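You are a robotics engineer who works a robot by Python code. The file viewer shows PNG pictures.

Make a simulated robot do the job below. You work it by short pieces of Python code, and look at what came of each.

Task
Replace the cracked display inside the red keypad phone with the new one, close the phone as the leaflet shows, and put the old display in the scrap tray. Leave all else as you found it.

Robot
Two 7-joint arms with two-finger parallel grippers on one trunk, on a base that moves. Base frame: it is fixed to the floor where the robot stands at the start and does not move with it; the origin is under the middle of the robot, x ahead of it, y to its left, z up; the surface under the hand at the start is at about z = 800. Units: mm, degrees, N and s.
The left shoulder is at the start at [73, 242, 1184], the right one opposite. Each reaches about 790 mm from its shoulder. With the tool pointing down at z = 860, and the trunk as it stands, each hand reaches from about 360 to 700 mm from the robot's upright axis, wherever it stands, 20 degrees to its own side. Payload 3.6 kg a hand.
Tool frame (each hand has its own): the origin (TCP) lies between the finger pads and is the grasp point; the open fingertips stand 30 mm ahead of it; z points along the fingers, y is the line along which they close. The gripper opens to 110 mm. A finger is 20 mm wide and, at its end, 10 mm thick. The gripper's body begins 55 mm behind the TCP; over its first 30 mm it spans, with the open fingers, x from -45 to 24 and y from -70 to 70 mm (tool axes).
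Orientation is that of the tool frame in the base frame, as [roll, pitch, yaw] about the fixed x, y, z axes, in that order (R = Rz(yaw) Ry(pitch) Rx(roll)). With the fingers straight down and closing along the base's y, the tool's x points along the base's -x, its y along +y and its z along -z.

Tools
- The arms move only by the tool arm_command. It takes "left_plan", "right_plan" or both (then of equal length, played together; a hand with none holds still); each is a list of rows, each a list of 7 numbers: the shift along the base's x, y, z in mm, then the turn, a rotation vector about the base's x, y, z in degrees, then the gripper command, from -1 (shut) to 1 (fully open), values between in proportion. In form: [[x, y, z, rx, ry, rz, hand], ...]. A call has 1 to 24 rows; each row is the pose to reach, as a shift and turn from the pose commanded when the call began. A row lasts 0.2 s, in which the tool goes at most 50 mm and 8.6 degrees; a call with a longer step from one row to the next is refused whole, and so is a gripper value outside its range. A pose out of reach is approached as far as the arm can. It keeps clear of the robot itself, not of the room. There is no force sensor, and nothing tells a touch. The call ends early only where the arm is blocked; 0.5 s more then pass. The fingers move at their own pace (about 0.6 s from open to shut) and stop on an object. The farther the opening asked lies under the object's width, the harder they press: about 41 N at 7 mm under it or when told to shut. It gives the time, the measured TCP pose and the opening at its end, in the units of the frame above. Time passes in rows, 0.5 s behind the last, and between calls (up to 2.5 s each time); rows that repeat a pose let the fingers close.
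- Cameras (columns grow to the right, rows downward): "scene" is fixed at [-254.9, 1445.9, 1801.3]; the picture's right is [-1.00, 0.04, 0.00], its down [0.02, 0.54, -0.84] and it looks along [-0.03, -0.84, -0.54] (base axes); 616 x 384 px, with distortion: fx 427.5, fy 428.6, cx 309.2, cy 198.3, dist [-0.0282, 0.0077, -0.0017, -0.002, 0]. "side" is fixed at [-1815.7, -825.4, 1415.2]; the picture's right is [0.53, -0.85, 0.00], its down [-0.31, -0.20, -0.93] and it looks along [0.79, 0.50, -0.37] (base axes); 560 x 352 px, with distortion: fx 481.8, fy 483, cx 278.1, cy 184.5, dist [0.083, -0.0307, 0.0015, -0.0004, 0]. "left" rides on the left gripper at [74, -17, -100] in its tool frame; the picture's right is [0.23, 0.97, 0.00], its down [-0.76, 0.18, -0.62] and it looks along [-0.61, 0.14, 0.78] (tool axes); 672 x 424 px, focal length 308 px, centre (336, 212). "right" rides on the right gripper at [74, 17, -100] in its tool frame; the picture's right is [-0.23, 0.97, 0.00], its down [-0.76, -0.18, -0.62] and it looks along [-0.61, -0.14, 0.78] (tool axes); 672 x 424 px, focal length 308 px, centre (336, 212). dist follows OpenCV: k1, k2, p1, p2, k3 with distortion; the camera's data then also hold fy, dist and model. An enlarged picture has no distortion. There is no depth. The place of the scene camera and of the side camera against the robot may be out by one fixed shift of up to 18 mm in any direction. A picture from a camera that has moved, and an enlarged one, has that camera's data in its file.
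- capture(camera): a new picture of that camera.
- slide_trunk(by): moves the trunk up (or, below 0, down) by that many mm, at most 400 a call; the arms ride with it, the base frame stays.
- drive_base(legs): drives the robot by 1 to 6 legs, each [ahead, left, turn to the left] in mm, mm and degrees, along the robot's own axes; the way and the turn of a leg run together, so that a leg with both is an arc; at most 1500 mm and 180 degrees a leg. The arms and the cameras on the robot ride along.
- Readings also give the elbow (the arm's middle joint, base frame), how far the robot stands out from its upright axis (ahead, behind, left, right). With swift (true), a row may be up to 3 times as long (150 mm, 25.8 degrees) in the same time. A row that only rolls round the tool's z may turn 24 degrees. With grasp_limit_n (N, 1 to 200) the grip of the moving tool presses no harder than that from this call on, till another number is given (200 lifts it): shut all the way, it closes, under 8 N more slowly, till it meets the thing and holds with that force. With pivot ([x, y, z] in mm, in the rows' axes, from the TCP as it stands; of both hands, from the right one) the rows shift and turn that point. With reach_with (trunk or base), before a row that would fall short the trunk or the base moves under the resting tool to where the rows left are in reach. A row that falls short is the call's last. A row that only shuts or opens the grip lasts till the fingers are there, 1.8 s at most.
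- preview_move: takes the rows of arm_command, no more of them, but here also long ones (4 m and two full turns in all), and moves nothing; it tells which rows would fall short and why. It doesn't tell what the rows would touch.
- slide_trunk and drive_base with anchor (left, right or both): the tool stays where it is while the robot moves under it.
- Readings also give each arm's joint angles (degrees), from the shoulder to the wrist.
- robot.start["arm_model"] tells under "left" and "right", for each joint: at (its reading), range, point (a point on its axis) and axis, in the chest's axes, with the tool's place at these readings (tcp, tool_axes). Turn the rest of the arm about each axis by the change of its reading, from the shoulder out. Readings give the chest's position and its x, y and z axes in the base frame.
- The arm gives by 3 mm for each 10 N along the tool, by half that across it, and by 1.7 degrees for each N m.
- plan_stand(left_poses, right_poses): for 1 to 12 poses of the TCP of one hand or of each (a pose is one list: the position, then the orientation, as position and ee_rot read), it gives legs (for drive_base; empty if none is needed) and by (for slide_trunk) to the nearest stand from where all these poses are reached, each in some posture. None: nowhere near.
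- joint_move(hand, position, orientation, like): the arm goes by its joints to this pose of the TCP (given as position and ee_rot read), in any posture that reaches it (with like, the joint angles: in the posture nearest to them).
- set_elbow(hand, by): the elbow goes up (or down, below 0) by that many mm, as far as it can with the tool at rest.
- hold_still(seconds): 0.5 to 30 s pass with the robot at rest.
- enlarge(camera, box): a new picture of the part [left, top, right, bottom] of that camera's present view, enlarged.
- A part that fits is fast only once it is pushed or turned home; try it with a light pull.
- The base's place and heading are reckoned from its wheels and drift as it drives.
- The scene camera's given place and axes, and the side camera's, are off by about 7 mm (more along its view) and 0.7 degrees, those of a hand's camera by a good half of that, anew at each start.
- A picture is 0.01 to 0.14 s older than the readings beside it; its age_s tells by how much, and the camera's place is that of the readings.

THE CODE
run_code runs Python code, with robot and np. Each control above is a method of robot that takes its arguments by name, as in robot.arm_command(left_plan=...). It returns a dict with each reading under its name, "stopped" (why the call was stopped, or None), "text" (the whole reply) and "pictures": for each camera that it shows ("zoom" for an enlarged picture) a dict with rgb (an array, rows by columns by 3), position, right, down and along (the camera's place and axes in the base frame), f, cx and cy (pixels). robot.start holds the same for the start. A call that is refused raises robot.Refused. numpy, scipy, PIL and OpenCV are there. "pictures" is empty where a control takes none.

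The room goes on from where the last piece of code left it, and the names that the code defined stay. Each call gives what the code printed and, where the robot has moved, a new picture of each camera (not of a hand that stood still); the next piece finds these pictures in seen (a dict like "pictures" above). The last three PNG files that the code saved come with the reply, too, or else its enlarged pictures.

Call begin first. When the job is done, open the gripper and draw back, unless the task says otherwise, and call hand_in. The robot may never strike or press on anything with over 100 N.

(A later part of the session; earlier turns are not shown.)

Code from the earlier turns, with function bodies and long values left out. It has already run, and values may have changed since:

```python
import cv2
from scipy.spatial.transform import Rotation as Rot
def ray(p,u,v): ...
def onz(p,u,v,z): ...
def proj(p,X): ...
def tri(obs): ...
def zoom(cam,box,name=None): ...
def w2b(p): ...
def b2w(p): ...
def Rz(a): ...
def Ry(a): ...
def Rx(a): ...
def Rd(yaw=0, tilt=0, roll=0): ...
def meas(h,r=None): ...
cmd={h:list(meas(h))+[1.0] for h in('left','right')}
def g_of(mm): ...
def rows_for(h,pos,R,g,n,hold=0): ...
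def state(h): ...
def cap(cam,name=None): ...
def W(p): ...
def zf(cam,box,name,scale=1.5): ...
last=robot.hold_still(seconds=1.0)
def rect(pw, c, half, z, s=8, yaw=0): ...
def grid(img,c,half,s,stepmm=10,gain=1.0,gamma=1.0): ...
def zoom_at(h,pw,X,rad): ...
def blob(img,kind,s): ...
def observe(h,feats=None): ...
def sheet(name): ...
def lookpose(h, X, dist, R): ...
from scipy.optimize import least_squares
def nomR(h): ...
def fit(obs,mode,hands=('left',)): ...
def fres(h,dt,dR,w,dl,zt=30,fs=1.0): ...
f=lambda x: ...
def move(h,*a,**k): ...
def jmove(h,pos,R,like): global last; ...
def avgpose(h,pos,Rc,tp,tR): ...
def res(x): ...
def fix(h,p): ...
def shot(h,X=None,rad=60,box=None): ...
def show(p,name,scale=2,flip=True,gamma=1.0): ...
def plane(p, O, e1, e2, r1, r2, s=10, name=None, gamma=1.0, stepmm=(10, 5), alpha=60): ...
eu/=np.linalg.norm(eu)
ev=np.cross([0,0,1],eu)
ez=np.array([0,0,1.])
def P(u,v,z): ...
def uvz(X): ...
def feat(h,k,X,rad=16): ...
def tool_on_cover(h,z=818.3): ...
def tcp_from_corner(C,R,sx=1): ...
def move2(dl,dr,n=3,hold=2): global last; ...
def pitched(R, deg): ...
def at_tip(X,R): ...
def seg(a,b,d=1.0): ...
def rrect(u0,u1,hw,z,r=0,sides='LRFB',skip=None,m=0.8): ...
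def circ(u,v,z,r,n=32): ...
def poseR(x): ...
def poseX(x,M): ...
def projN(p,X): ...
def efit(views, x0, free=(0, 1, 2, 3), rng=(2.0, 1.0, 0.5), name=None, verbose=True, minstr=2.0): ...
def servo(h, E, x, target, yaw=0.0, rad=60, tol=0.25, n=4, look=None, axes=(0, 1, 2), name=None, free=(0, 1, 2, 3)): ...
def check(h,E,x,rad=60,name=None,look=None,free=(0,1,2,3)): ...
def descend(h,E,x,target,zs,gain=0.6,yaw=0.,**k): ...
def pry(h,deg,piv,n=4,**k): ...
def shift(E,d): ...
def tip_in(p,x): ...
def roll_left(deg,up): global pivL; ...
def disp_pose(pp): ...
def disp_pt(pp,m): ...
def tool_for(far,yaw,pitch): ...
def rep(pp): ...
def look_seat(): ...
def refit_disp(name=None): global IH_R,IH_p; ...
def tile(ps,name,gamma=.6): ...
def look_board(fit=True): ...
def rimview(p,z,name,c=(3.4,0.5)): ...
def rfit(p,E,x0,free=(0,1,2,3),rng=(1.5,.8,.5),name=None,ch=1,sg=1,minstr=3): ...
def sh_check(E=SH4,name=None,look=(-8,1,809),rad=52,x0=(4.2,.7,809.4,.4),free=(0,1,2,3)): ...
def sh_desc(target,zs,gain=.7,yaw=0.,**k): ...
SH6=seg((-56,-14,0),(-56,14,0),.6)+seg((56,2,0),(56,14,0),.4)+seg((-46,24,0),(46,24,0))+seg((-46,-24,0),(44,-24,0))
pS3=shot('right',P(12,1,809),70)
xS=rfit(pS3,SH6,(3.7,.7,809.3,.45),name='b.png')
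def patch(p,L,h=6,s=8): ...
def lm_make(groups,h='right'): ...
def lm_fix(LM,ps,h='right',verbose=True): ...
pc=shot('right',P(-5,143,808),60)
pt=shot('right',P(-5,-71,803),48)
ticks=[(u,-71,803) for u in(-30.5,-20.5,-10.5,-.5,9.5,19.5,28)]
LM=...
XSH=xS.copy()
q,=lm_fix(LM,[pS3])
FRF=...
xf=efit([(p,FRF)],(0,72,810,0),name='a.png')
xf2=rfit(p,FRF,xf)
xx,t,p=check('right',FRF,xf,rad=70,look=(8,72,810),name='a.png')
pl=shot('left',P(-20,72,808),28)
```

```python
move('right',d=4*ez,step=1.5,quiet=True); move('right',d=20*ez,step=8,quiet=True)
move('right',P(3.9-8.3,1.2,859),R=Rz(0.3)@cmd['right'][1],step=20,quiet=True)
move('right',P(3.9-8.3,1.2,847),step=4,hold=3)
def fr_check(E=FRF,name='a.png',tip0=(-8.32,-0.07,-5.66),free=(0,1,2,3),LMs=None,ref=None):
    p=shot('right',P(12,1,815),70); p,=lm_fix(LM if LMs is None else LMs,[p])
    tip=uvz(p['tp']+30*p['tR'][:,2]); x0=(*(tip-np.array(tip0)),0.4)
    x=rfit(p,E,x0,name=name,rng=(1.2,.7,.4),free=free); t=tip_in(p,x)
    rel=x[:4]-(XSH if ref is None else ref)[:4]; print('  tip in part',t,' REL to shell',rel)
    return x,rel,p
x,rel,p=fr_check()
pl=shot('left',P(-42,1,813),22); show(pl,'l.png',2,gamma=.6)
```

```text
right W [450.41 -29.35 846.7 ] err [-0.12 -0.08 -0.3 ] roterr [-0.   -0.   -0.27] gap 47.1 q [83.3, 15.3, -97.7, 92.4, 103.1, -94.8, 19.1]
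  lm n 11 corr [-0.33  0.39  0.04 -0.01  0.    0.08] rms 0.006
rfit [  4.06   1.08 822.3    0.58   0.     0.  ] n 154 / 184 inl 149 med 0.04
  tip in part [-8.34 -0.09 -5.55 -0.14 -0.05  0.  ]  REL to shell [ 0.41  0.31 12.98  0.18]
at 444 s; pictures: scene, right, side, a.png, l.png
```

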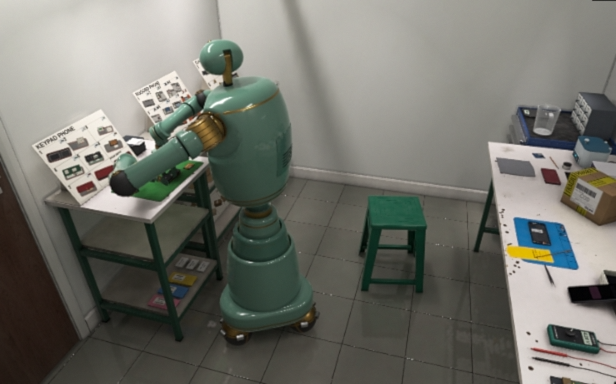

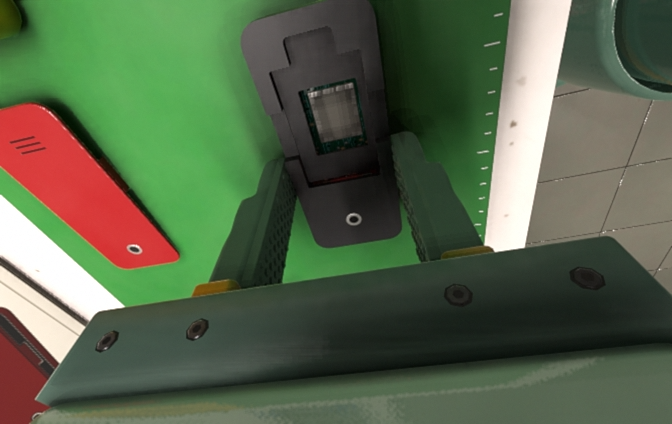

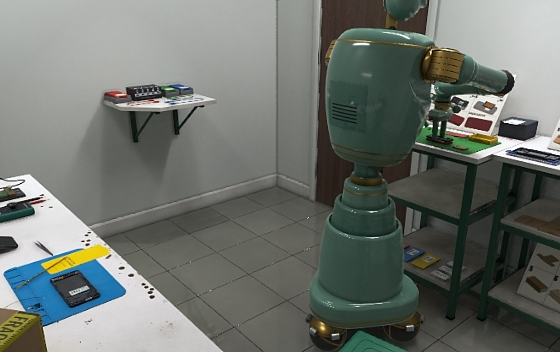

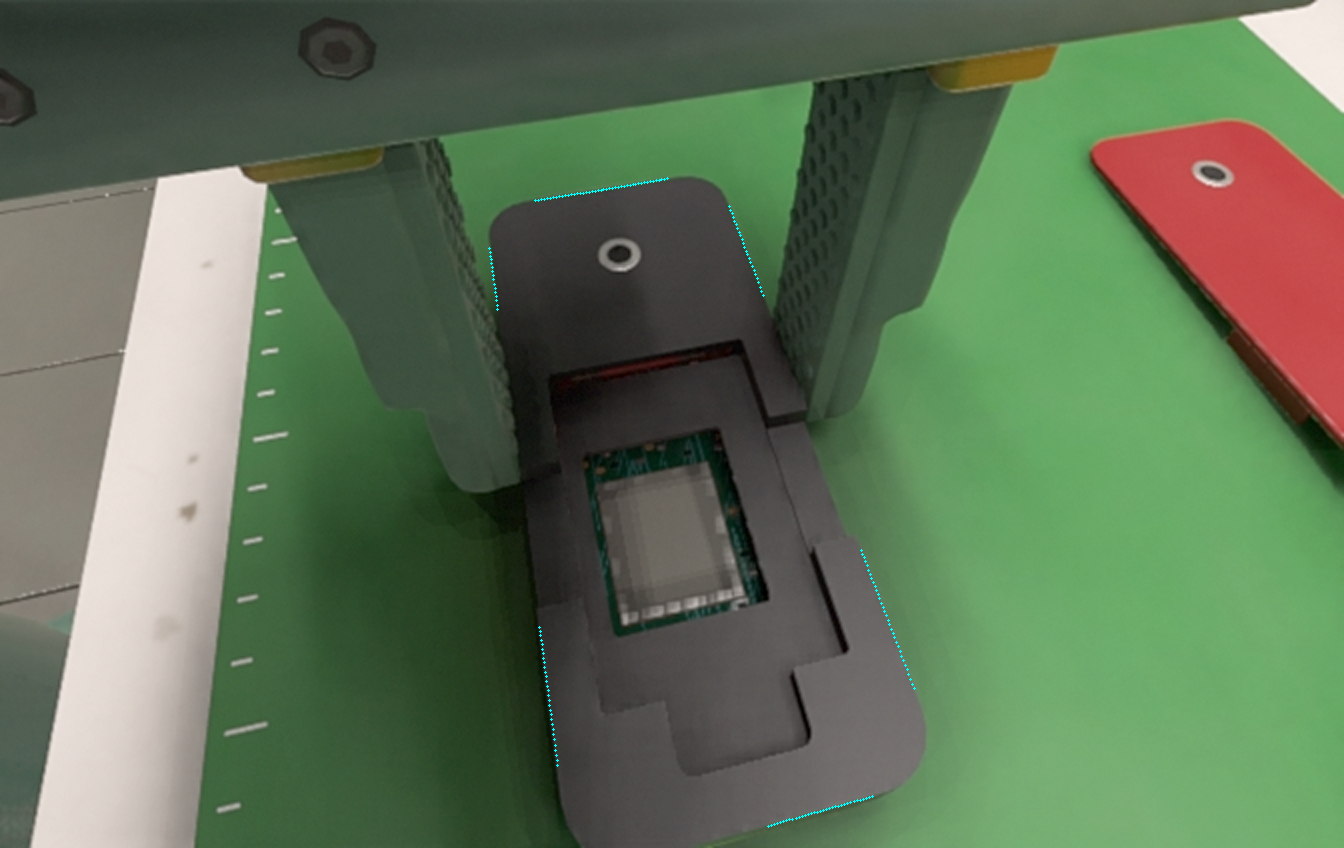

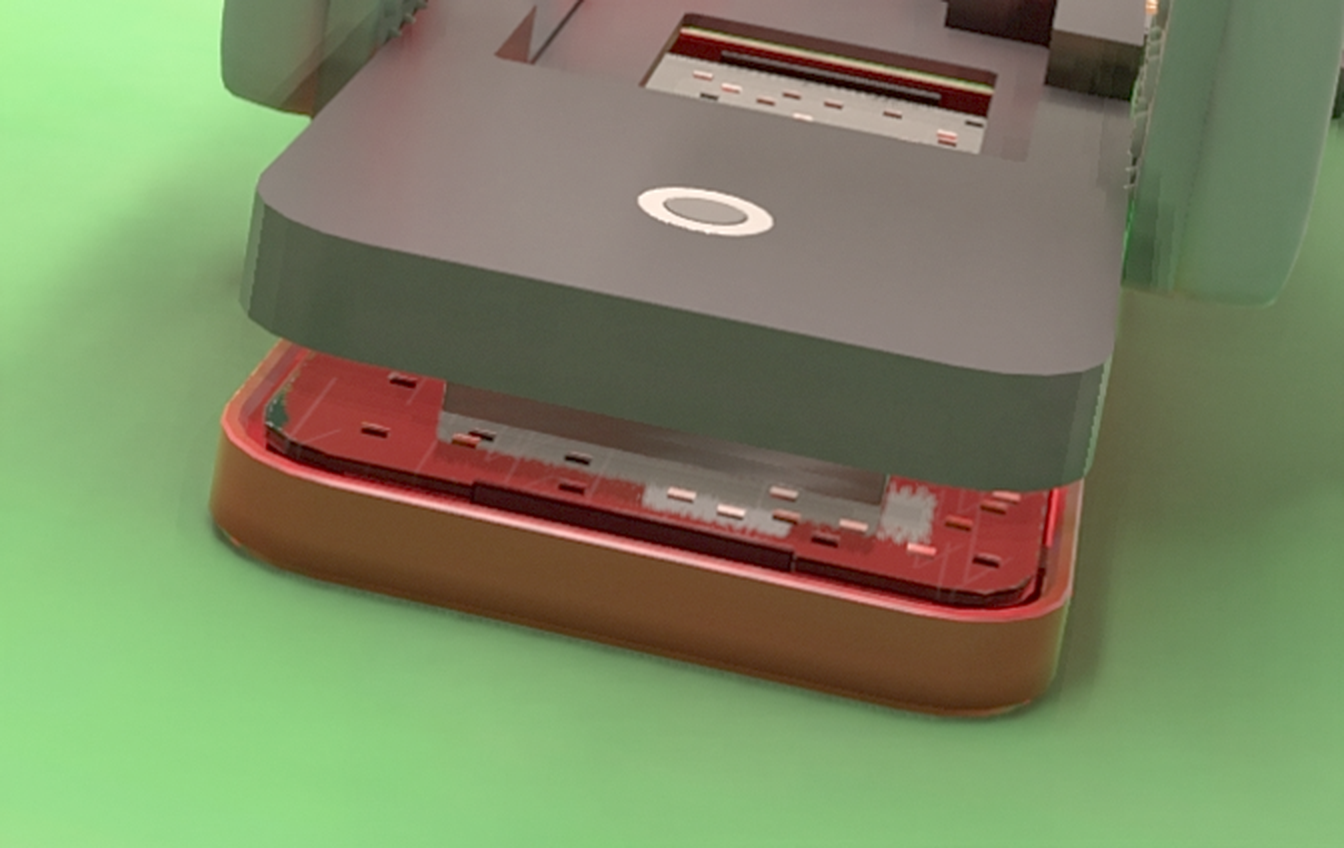

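```python
def fr_desc(zs,gain=.6,**k):
    x,rel,p=fr_check(**k)
    for z in zs:
        e=np.array([-rel[0]*gain,-rel[1]*gain,z-rel[2]])
        if np.abs(e[:2]).max()>3 or abs(e[2])>12: print('too far'); break
        move('right',R=Rz(-rel[3]*gain)@cmd['right'][1],d=e[0]*eu+e[1]*ev+e[2]*ez,hold=3,step=.7,quiet=True)
        x,rel,p=fr_check(**k)
    return x,rel,p
x,rel,p=fr_desc([11,9.6,8.6])
pl=shot('left',P(-42,1,813),22); show(pl,'l.png',2,gamma=.6)
```

```text
lm n 11 corr [-0.34  0.39  0.03 -0.01  0.    0.08] rms 0.006
rfit [  4.07   1.07 822.32   0.57   0.     0.  ] n 154 / 184 inl 150 med 0.041
  tip in part [-8.34 -0.09 -5.57 -0.13 -0.06  0.  ]  REL to shell [ 0.42  0.3  12.99  0.17]
  lm n 11 corr [ 0.04 -0.46  0.39 -0.    0.01  0.07] rms 0.013
rfit [  4.48   0.75 820.68   0.58   0.     0.  ] n 154 / 184 inl 152 med 0.047
  tip in part [-8.34 -0.13 -5.54 -0.13 -0.04  0.  ]  REL to shell [ 0.83 -0.02 11.35  0.17]
  lm n 11 corr [-0.31 -0.35 -0.22 -0.01 -0.05  0.06] rms 0.005
rfit [  2.62   0.79 818.94   0.65   0.     0.  ] n 119 / 184 inl 118 med 0.038
  tip in part [-7.92 -0.2  -5.12 -0.2  -0.03  0.01]  REL to shell [-1.03  0.02  9.62  0.25]
  lm n 11 corr [-0.57  0.26  0.08  0.01 -0.01  0.05] rms 0.008
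rfit [  4.44   0.71 818.44   0.59   0.     0.  ] n 154 / 184 inl 150 med 0.04
  tip in part [-8.34 -0.08 -5.57 -0.15 -0.03 -0.01]  REL to shell [ 0.79 -0.05  9.12  0.19]
at 448 s; pictures: scene, right, side, a.png, l.png
```

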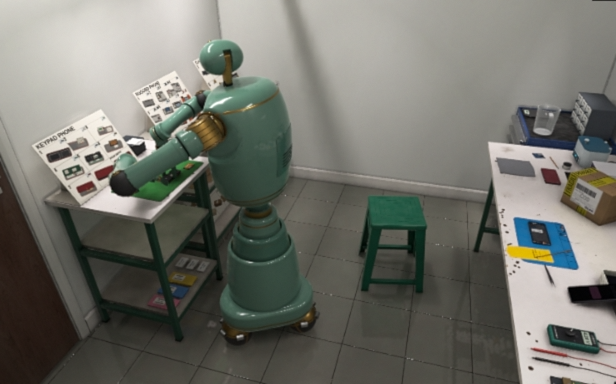

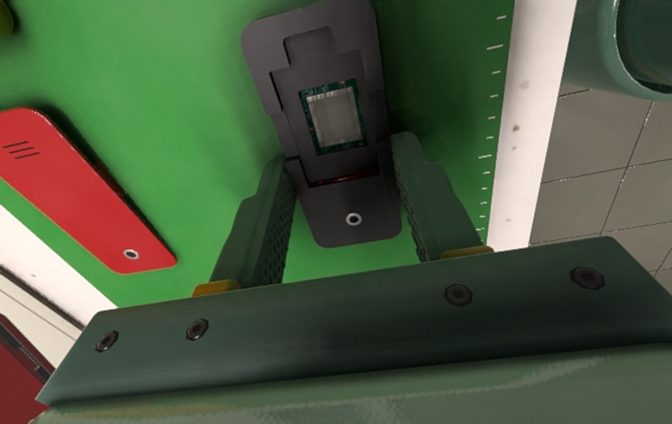

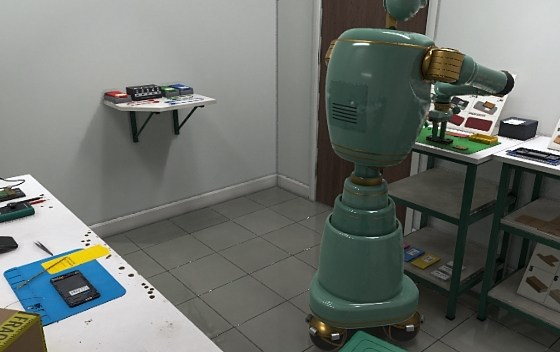

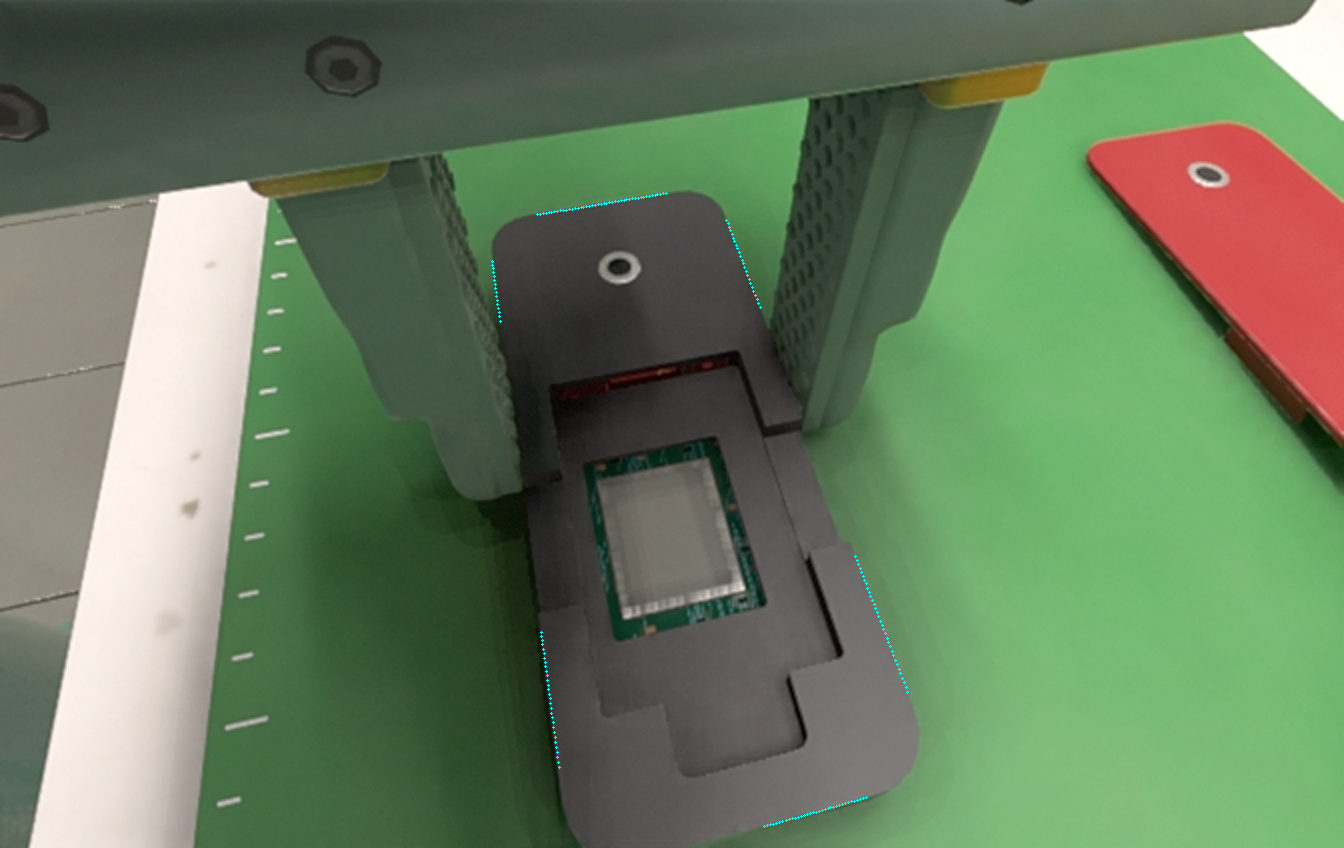

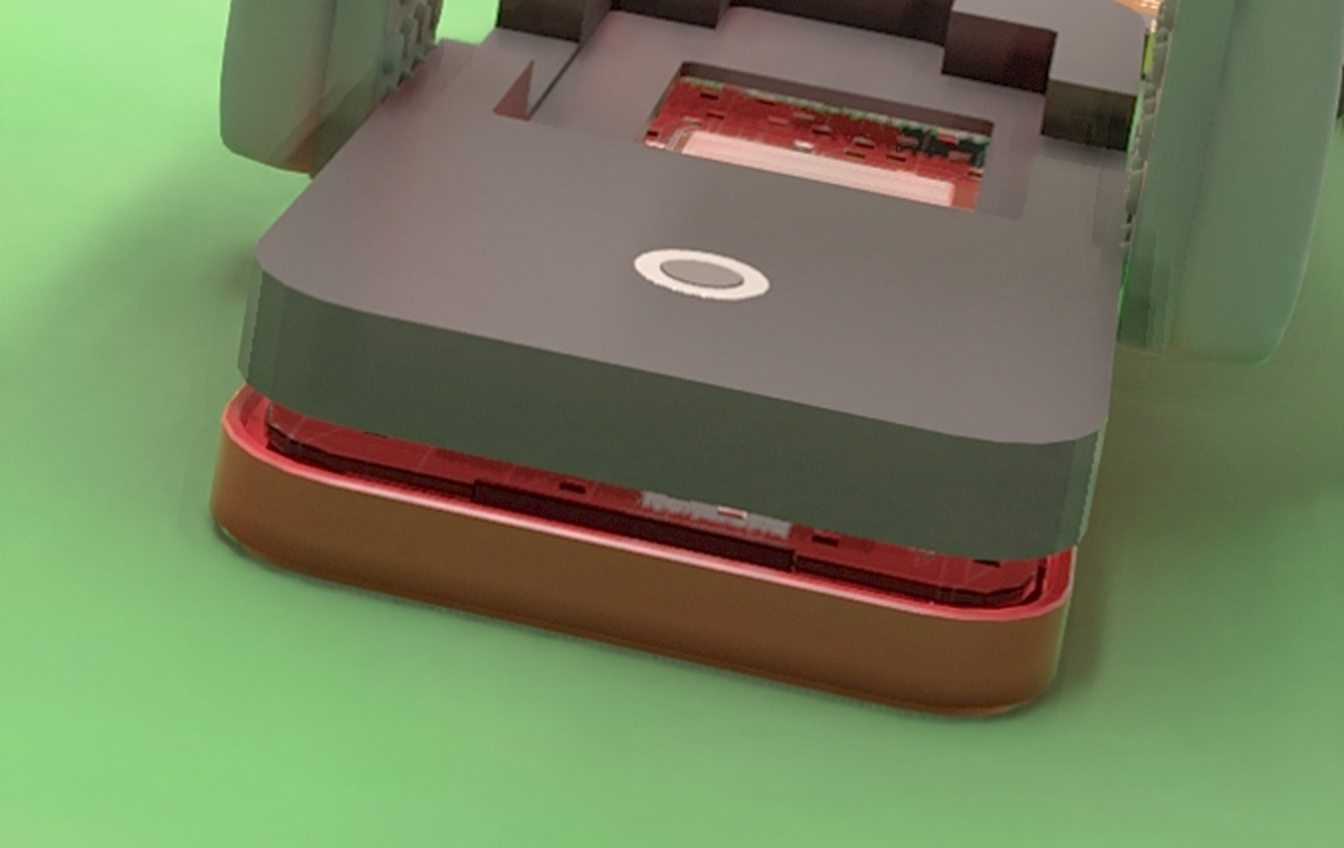

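```python
def nud(du,dv,dz,dy=0,step=.5,hold=3):
    return move('right',R=Rz(dy)@cmd['right'][1],d=du*eu+dv*ev+dz*ez,hold=hold,step=step,quiet=True)
nud(-0.3,0,-1.0,-0.12)
x,rel,p=fr_check()
pl=shot('left',P(-42,1,813),22); show(pl,'l.png',2,gamma=.6)
```

```text
lm n 11 corr [0.11 0.05 0.06 0.07 0.03 0.07] rms 0.006
rfit [  4.27   1.27 817.27   0.14   0.     0.  ] n 154 / 184 inl 150 med 0.044
  tip in part [-8.38 -0.04 -5.64 -0.2  -0.01 -0.04]  REL to shell [ 0.62  0.51  7.95 -0.26]
at 449 s; pictures: scene, side, a.png, l.png
```

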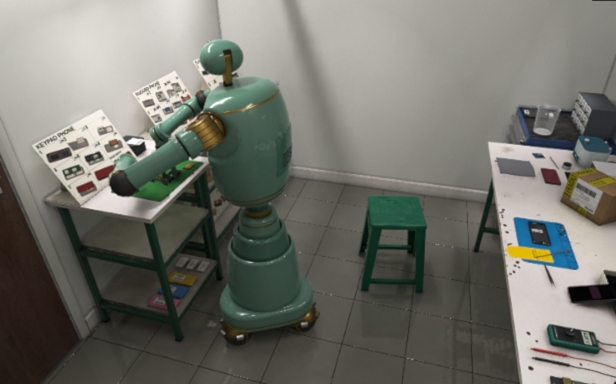

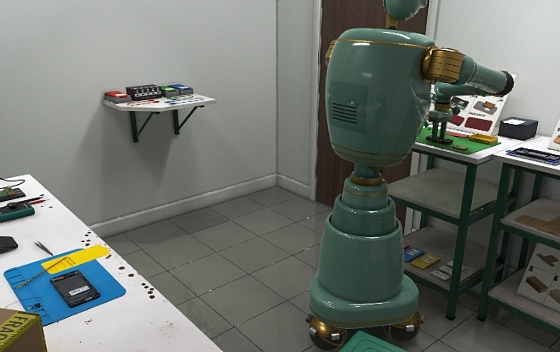

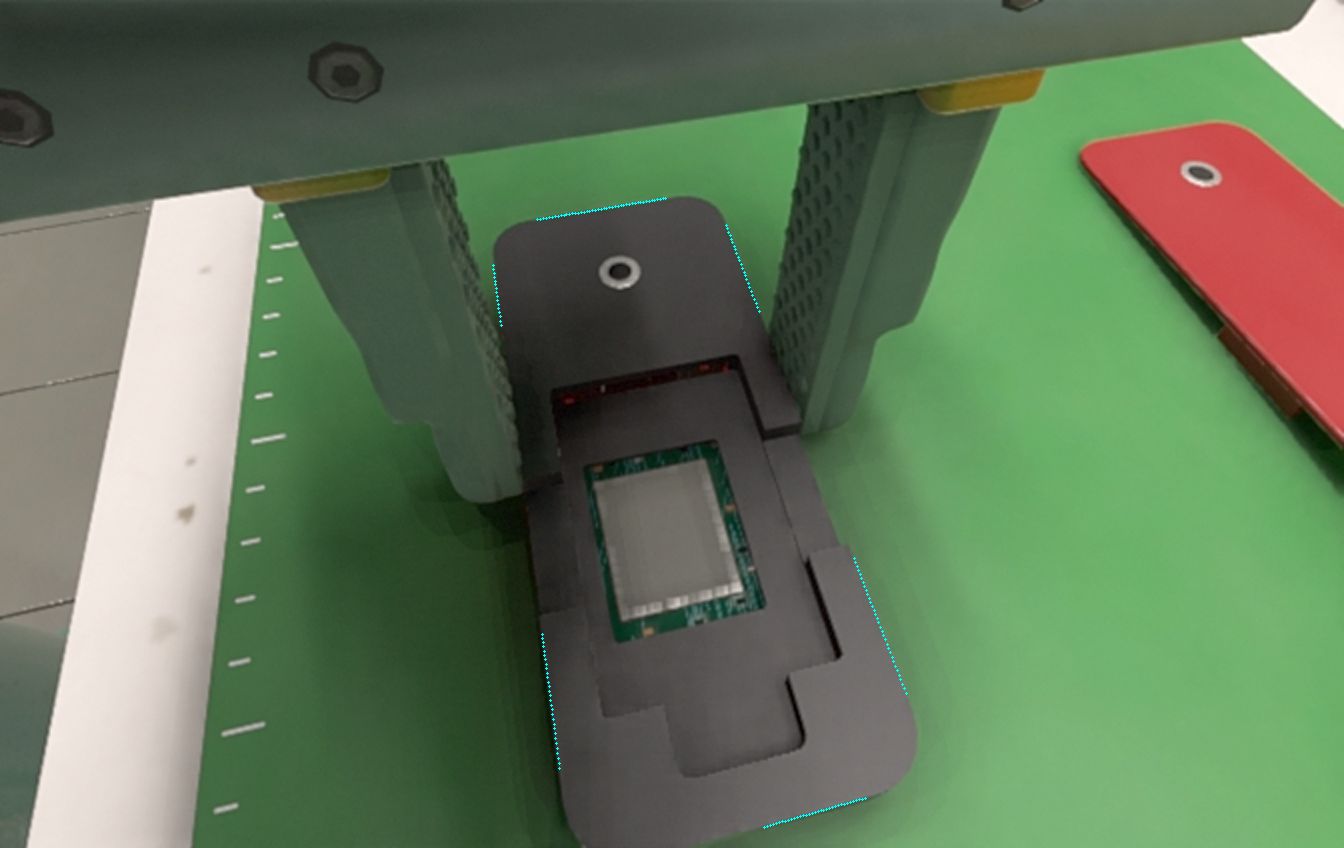

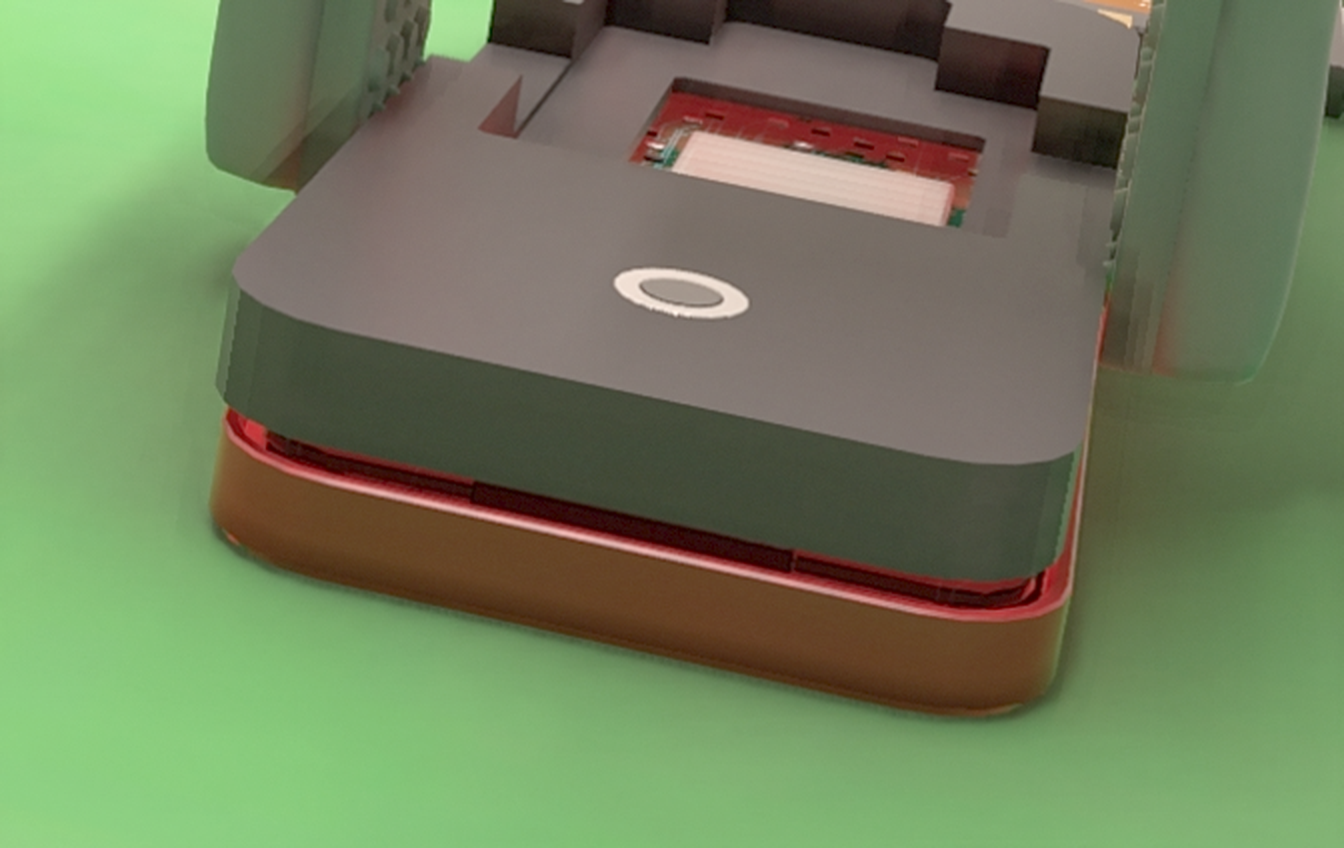

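```python
for i in range(5):
    if abs(rel[0])<.25 and abs(rel[1])<.2 and abs(rel[3])<.2: break
    nud(-rel[0]*.5,-rel[1]*.5,(7.8-rel[2])*.5,-rel[3]*.4)
    x,rel,p=fr_check()
pl=shot('left',P(-42,1,813),22); show(pl,'l.png',2,gamma=.6)
```

```text
lm n 11 corr [-0.47 -0.31  0.5   0.04  0.01  0.1 ] rms 0.013
rfit [  3.45   0.47 816.6    0.08   0.     0.  ] n 137 / 184 inl 132 med 0.046
  tip in part [-8.35 -0.1  -5.55 -0.14 -0.04 -0.04]  REL to shell [-0.2  -0.3   7.27 -0.32]
  lm n 11 corr [-0.53  0.41  0.51  0.02 -0.09  0.03] rms 0.007
rfit [  3.71   0.11 817.16   0.55   0.     0.  ] n 154 / 184 inl 153 med 0.04
  tip in part [-8.38 -0.09 -5.61 -0.12 -0.07 -0.07]  REL to shell [ 0.06 -0.66  7.84  0.15]
  lm n 11 corr [-0.55  0.45  0.49  0.   -0.09  0.04] rms 0.005
rfit [  3.67   0.05 817.11   0.57   0.     0.  ] n 154 / 184 inl 151 med 0.045
  tip in part [-8.39 -0.09 -5.6  -0.13 -0.05 -0.07]  REL to shell [ 0.02 -0.71  7.78  0.17]
  lm n 11 corr [-0.56  0.37  0.38  0.05 -0.07  0.08] rms 0.012
rfit [  4.24   0.86 817.76   0.6    0.     0.  ] n 145 / 184 inl 138 med 0.036
  tip in part [-9.09  0.14 -6.31 -0.16 -0.05 -0.08]  REL to shell [0.59 0.09 8.44 0.2 ]
  lm n 11 corr [-0.56  0.43  0.39  0.03 -0.07  0.08] rms 0.007
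rfit [  4.23   0.77 817.73   0.59   0.     0.  ] n 149 / 184 inl 138 med 0.042
  tip in part [-9.07  0.15 -6.3  -0.15 -0.03 -0.08]  REL to shell [0.58 0.   8.41 0.19]
at 454 s; pictures: scene, side, a.png, l.png
```

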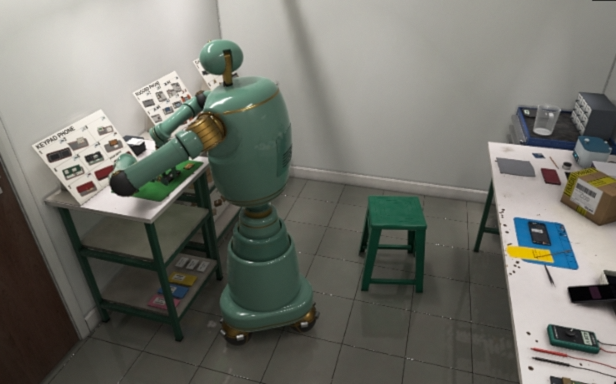

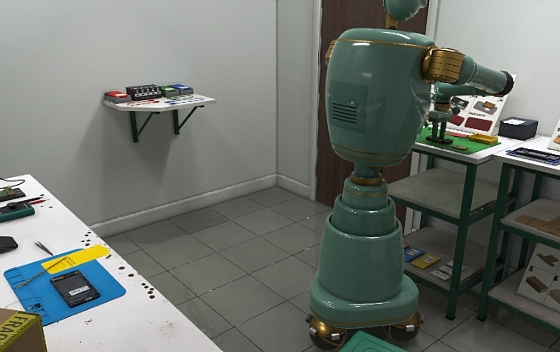

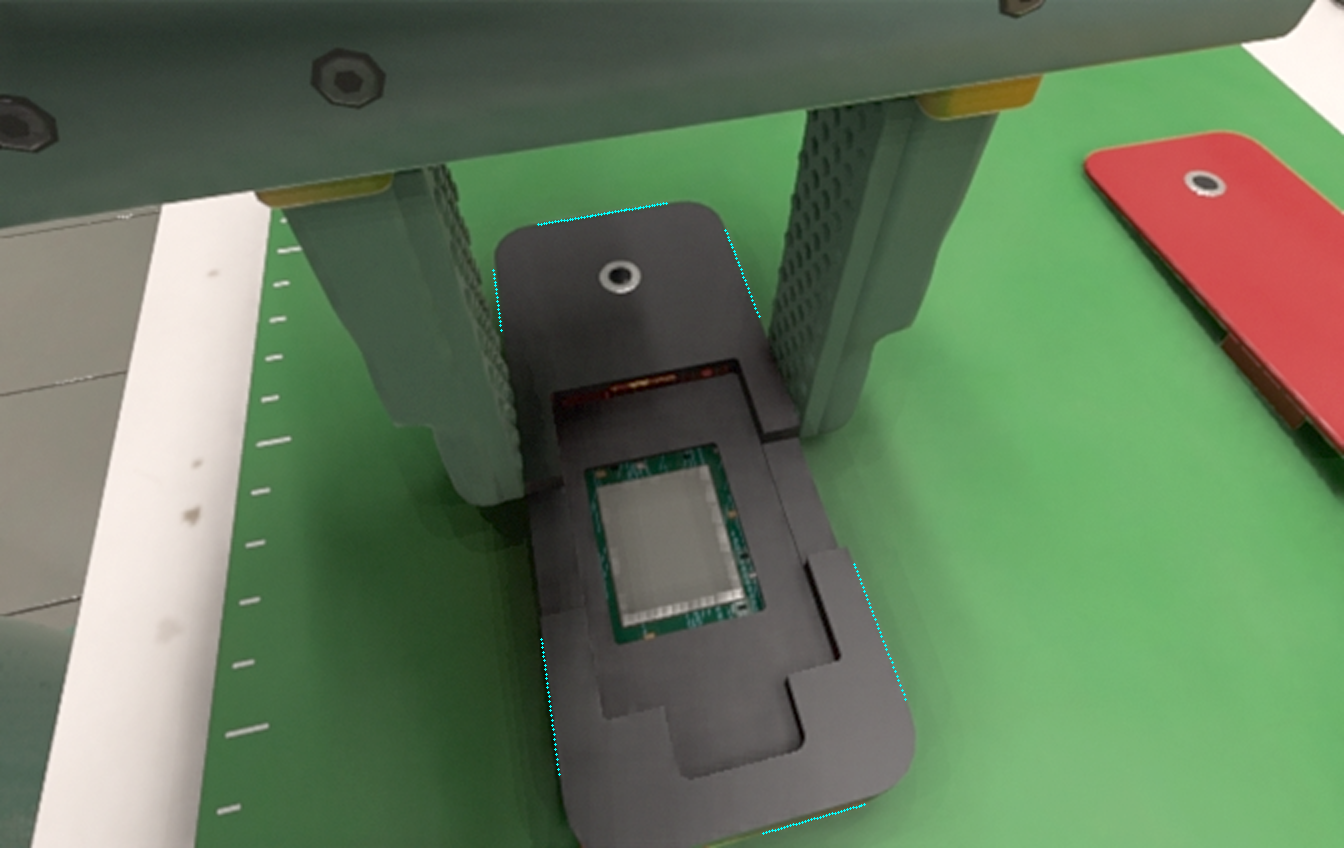

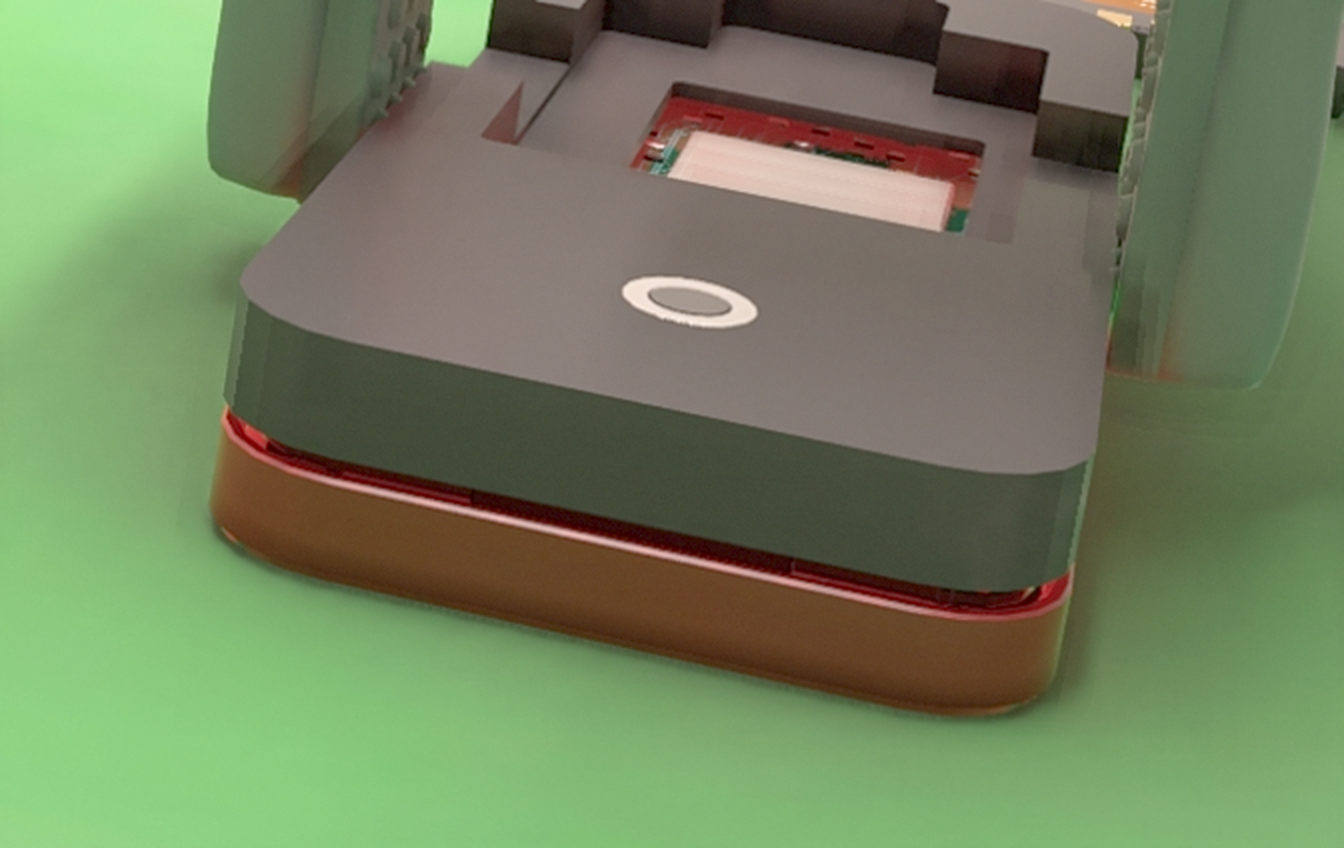

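```python
def rel_now(tin=(-8.35,-0.09,-5.58),yin=-0.14,LMs=None,ref=None):
    p=shot('right',P(12,1,815),70); p,=lm_fix(LM if LMs is None else LMs,[p],verbose=False)
    ref=XSH if ref is None else ref
    t=tip_in(p,ref); rel=np.array([*(t[:3]-np.array(tin)),t[3]-yin]); rel[1]-=np.radians(rel[3])*tin[0]
    print('REL',rel,'tilt',t[4:],'cmd z',round(cmd['right'][0][2],2),'true z',round(p['tp'][2],2),'gap',last.get('right_opening',None) if False else '')
    return rel,p
rel,p=rel_now()
for i in range(2):
    nud(0,-0.05,-0.9); rel,p=rel_now()
pl=shot('left',P(-42,1,813),22); show(pl,'l.png',2,gamma=.6)
```

```text
REL [-0.14  0.23  7.69  0.18] tilt [-0.02 -0.08] cmd z 841.1 true z 841.43 gap 
REL [-1.   -0.1   6.58  0.19] tilt [ 0.03 -0.09] cmd z 840.2 true z 840.32 gap 
REL [-0.97  0.33  6.3   0.15] tilt [-0.06 -0.02] cmd z 839.3 true z 840.05 gap
at 456 s; pictures: scene, side, l.png
```

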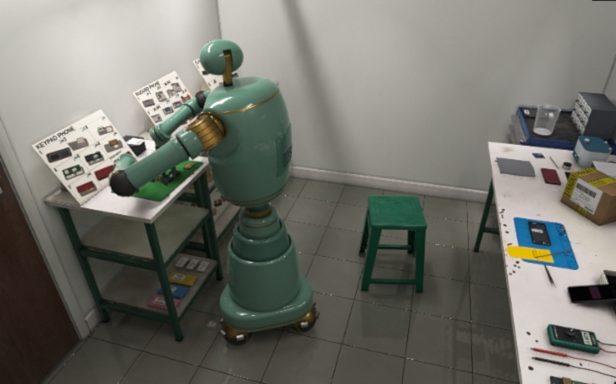

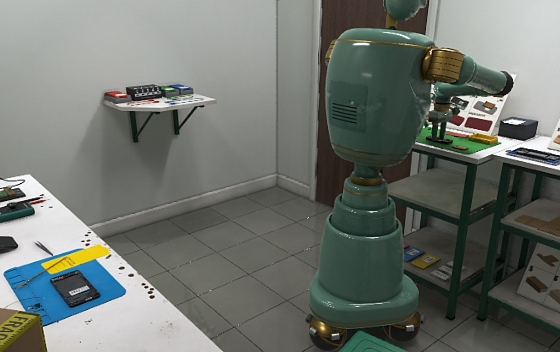

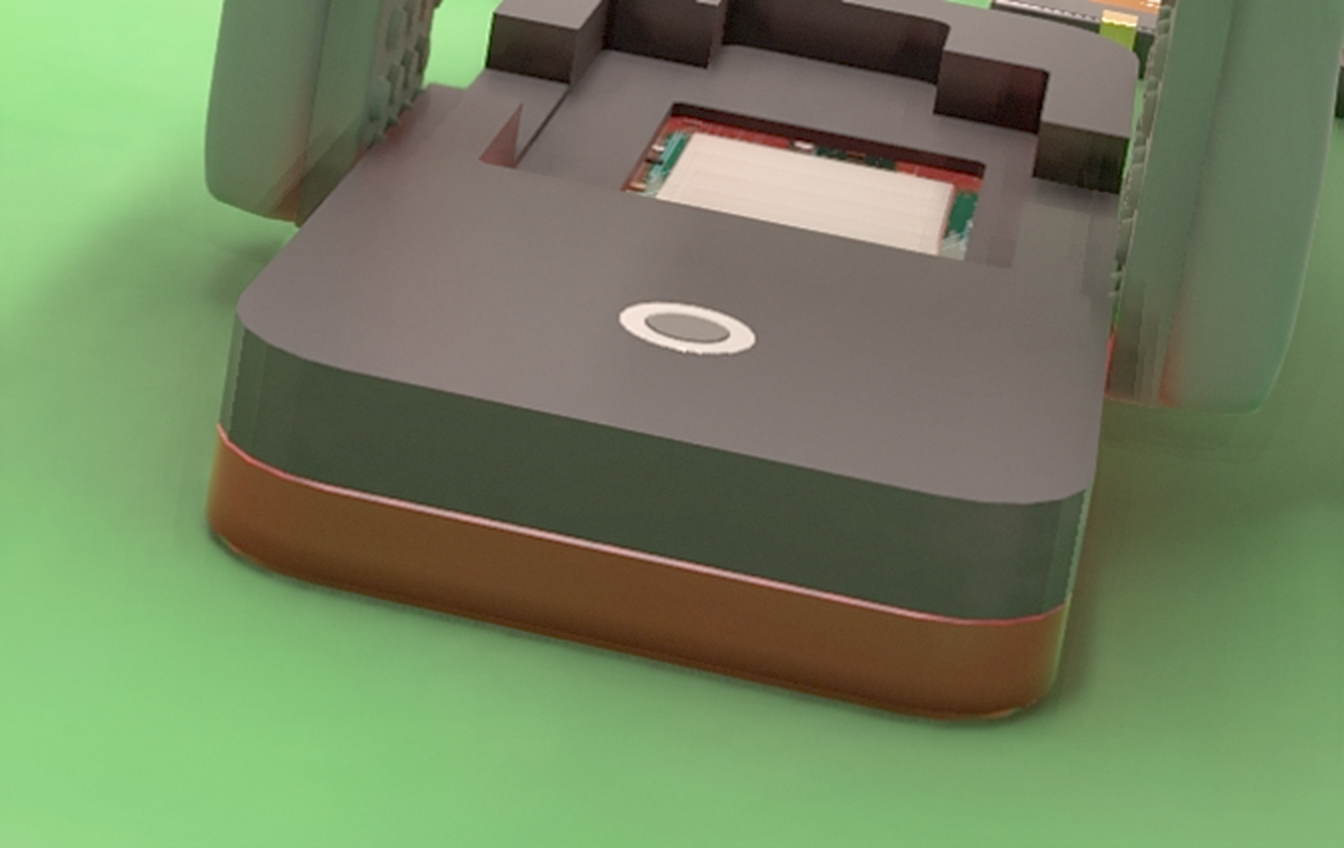

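```python
z0=cmd['right'][0][2]
move('right',gap=0,hold=2,grasp_limit_n=35,quiet=True)
ims=[]
for i in range(3):
    nud(0.1,0,-2.0,step=.7,hold=2); rel,p=rel_now()
    ims.append(shot('left',P(-42,1,813),22))
    if last['stopped']: break
nud(0,0,z0-cmd['right'][0][2],step=1.5,hold=3); rel,p=rel_now()
ims.append(shot('left',P(-42,1,813),22))
tile(ims,'l.png') if len(ims)%2==0 else show(ims[-1],'l.png')
```

```text
REL [-1.18  0.47  6.05 -0.07] tilt [-0.1   0.11] cmd z 837.3 true z 839.8 gap 
REL [-1.18  0.37  5.92 -0.05] tilt [-0.14  0.14] cmd z 835.3 true z 839.67 gap 
REL [-1.07  0.59  5.86 -0.05] tilt [-0.17  0.16] cmd z 833.3 true z 839.61 gap 
REL [ 0.01  0.41  6.24 -0.04] tilt [-0.16  0.03] cmd z 839.3 true z 839.98 gap
at 461 s; pictures: scene, side, l.png
```

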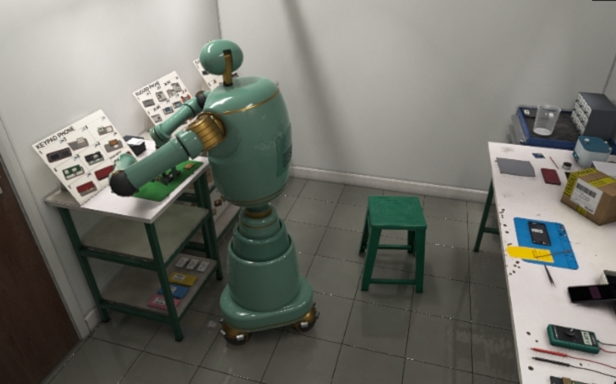

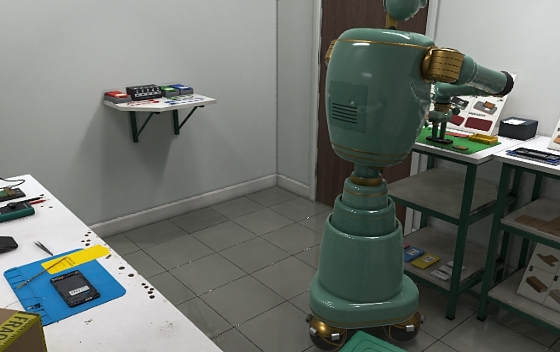

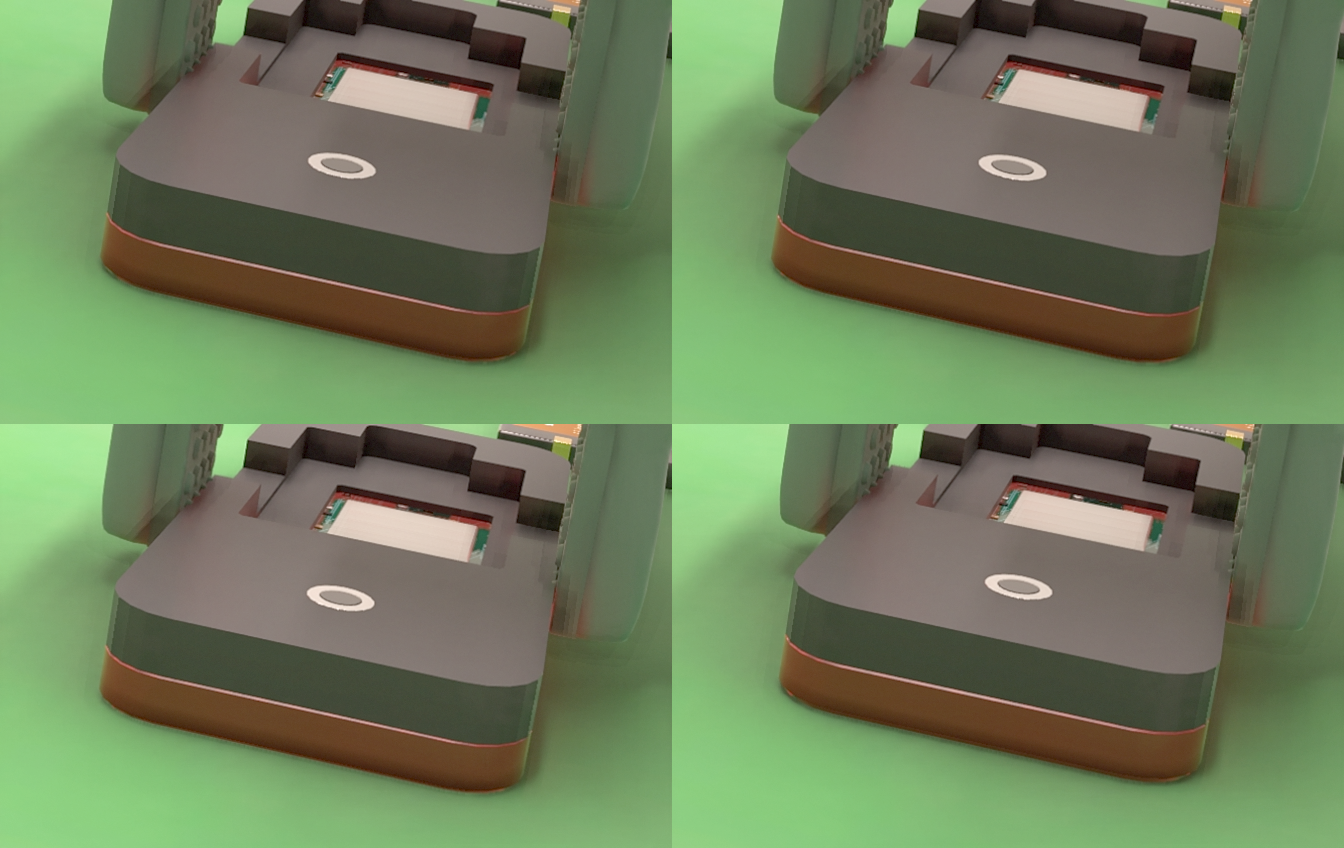

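```python
nud(0,0,4.7,step=.7,hold=3); rel,p=rel_now()
pl=shot('left',P(-42,1,813),22); show(pl,'l.png',2,gamma=.6)
zoom('side',[415,118,463,148],'s.png')
```

```text
REL [-0.89  0.19 10.11 -0.08] tilt [-0.09 -0.06] cmd z 844.0 true z 843.85 gap
at 463 s; pictures: scene, right, side, l.png, s.png
```

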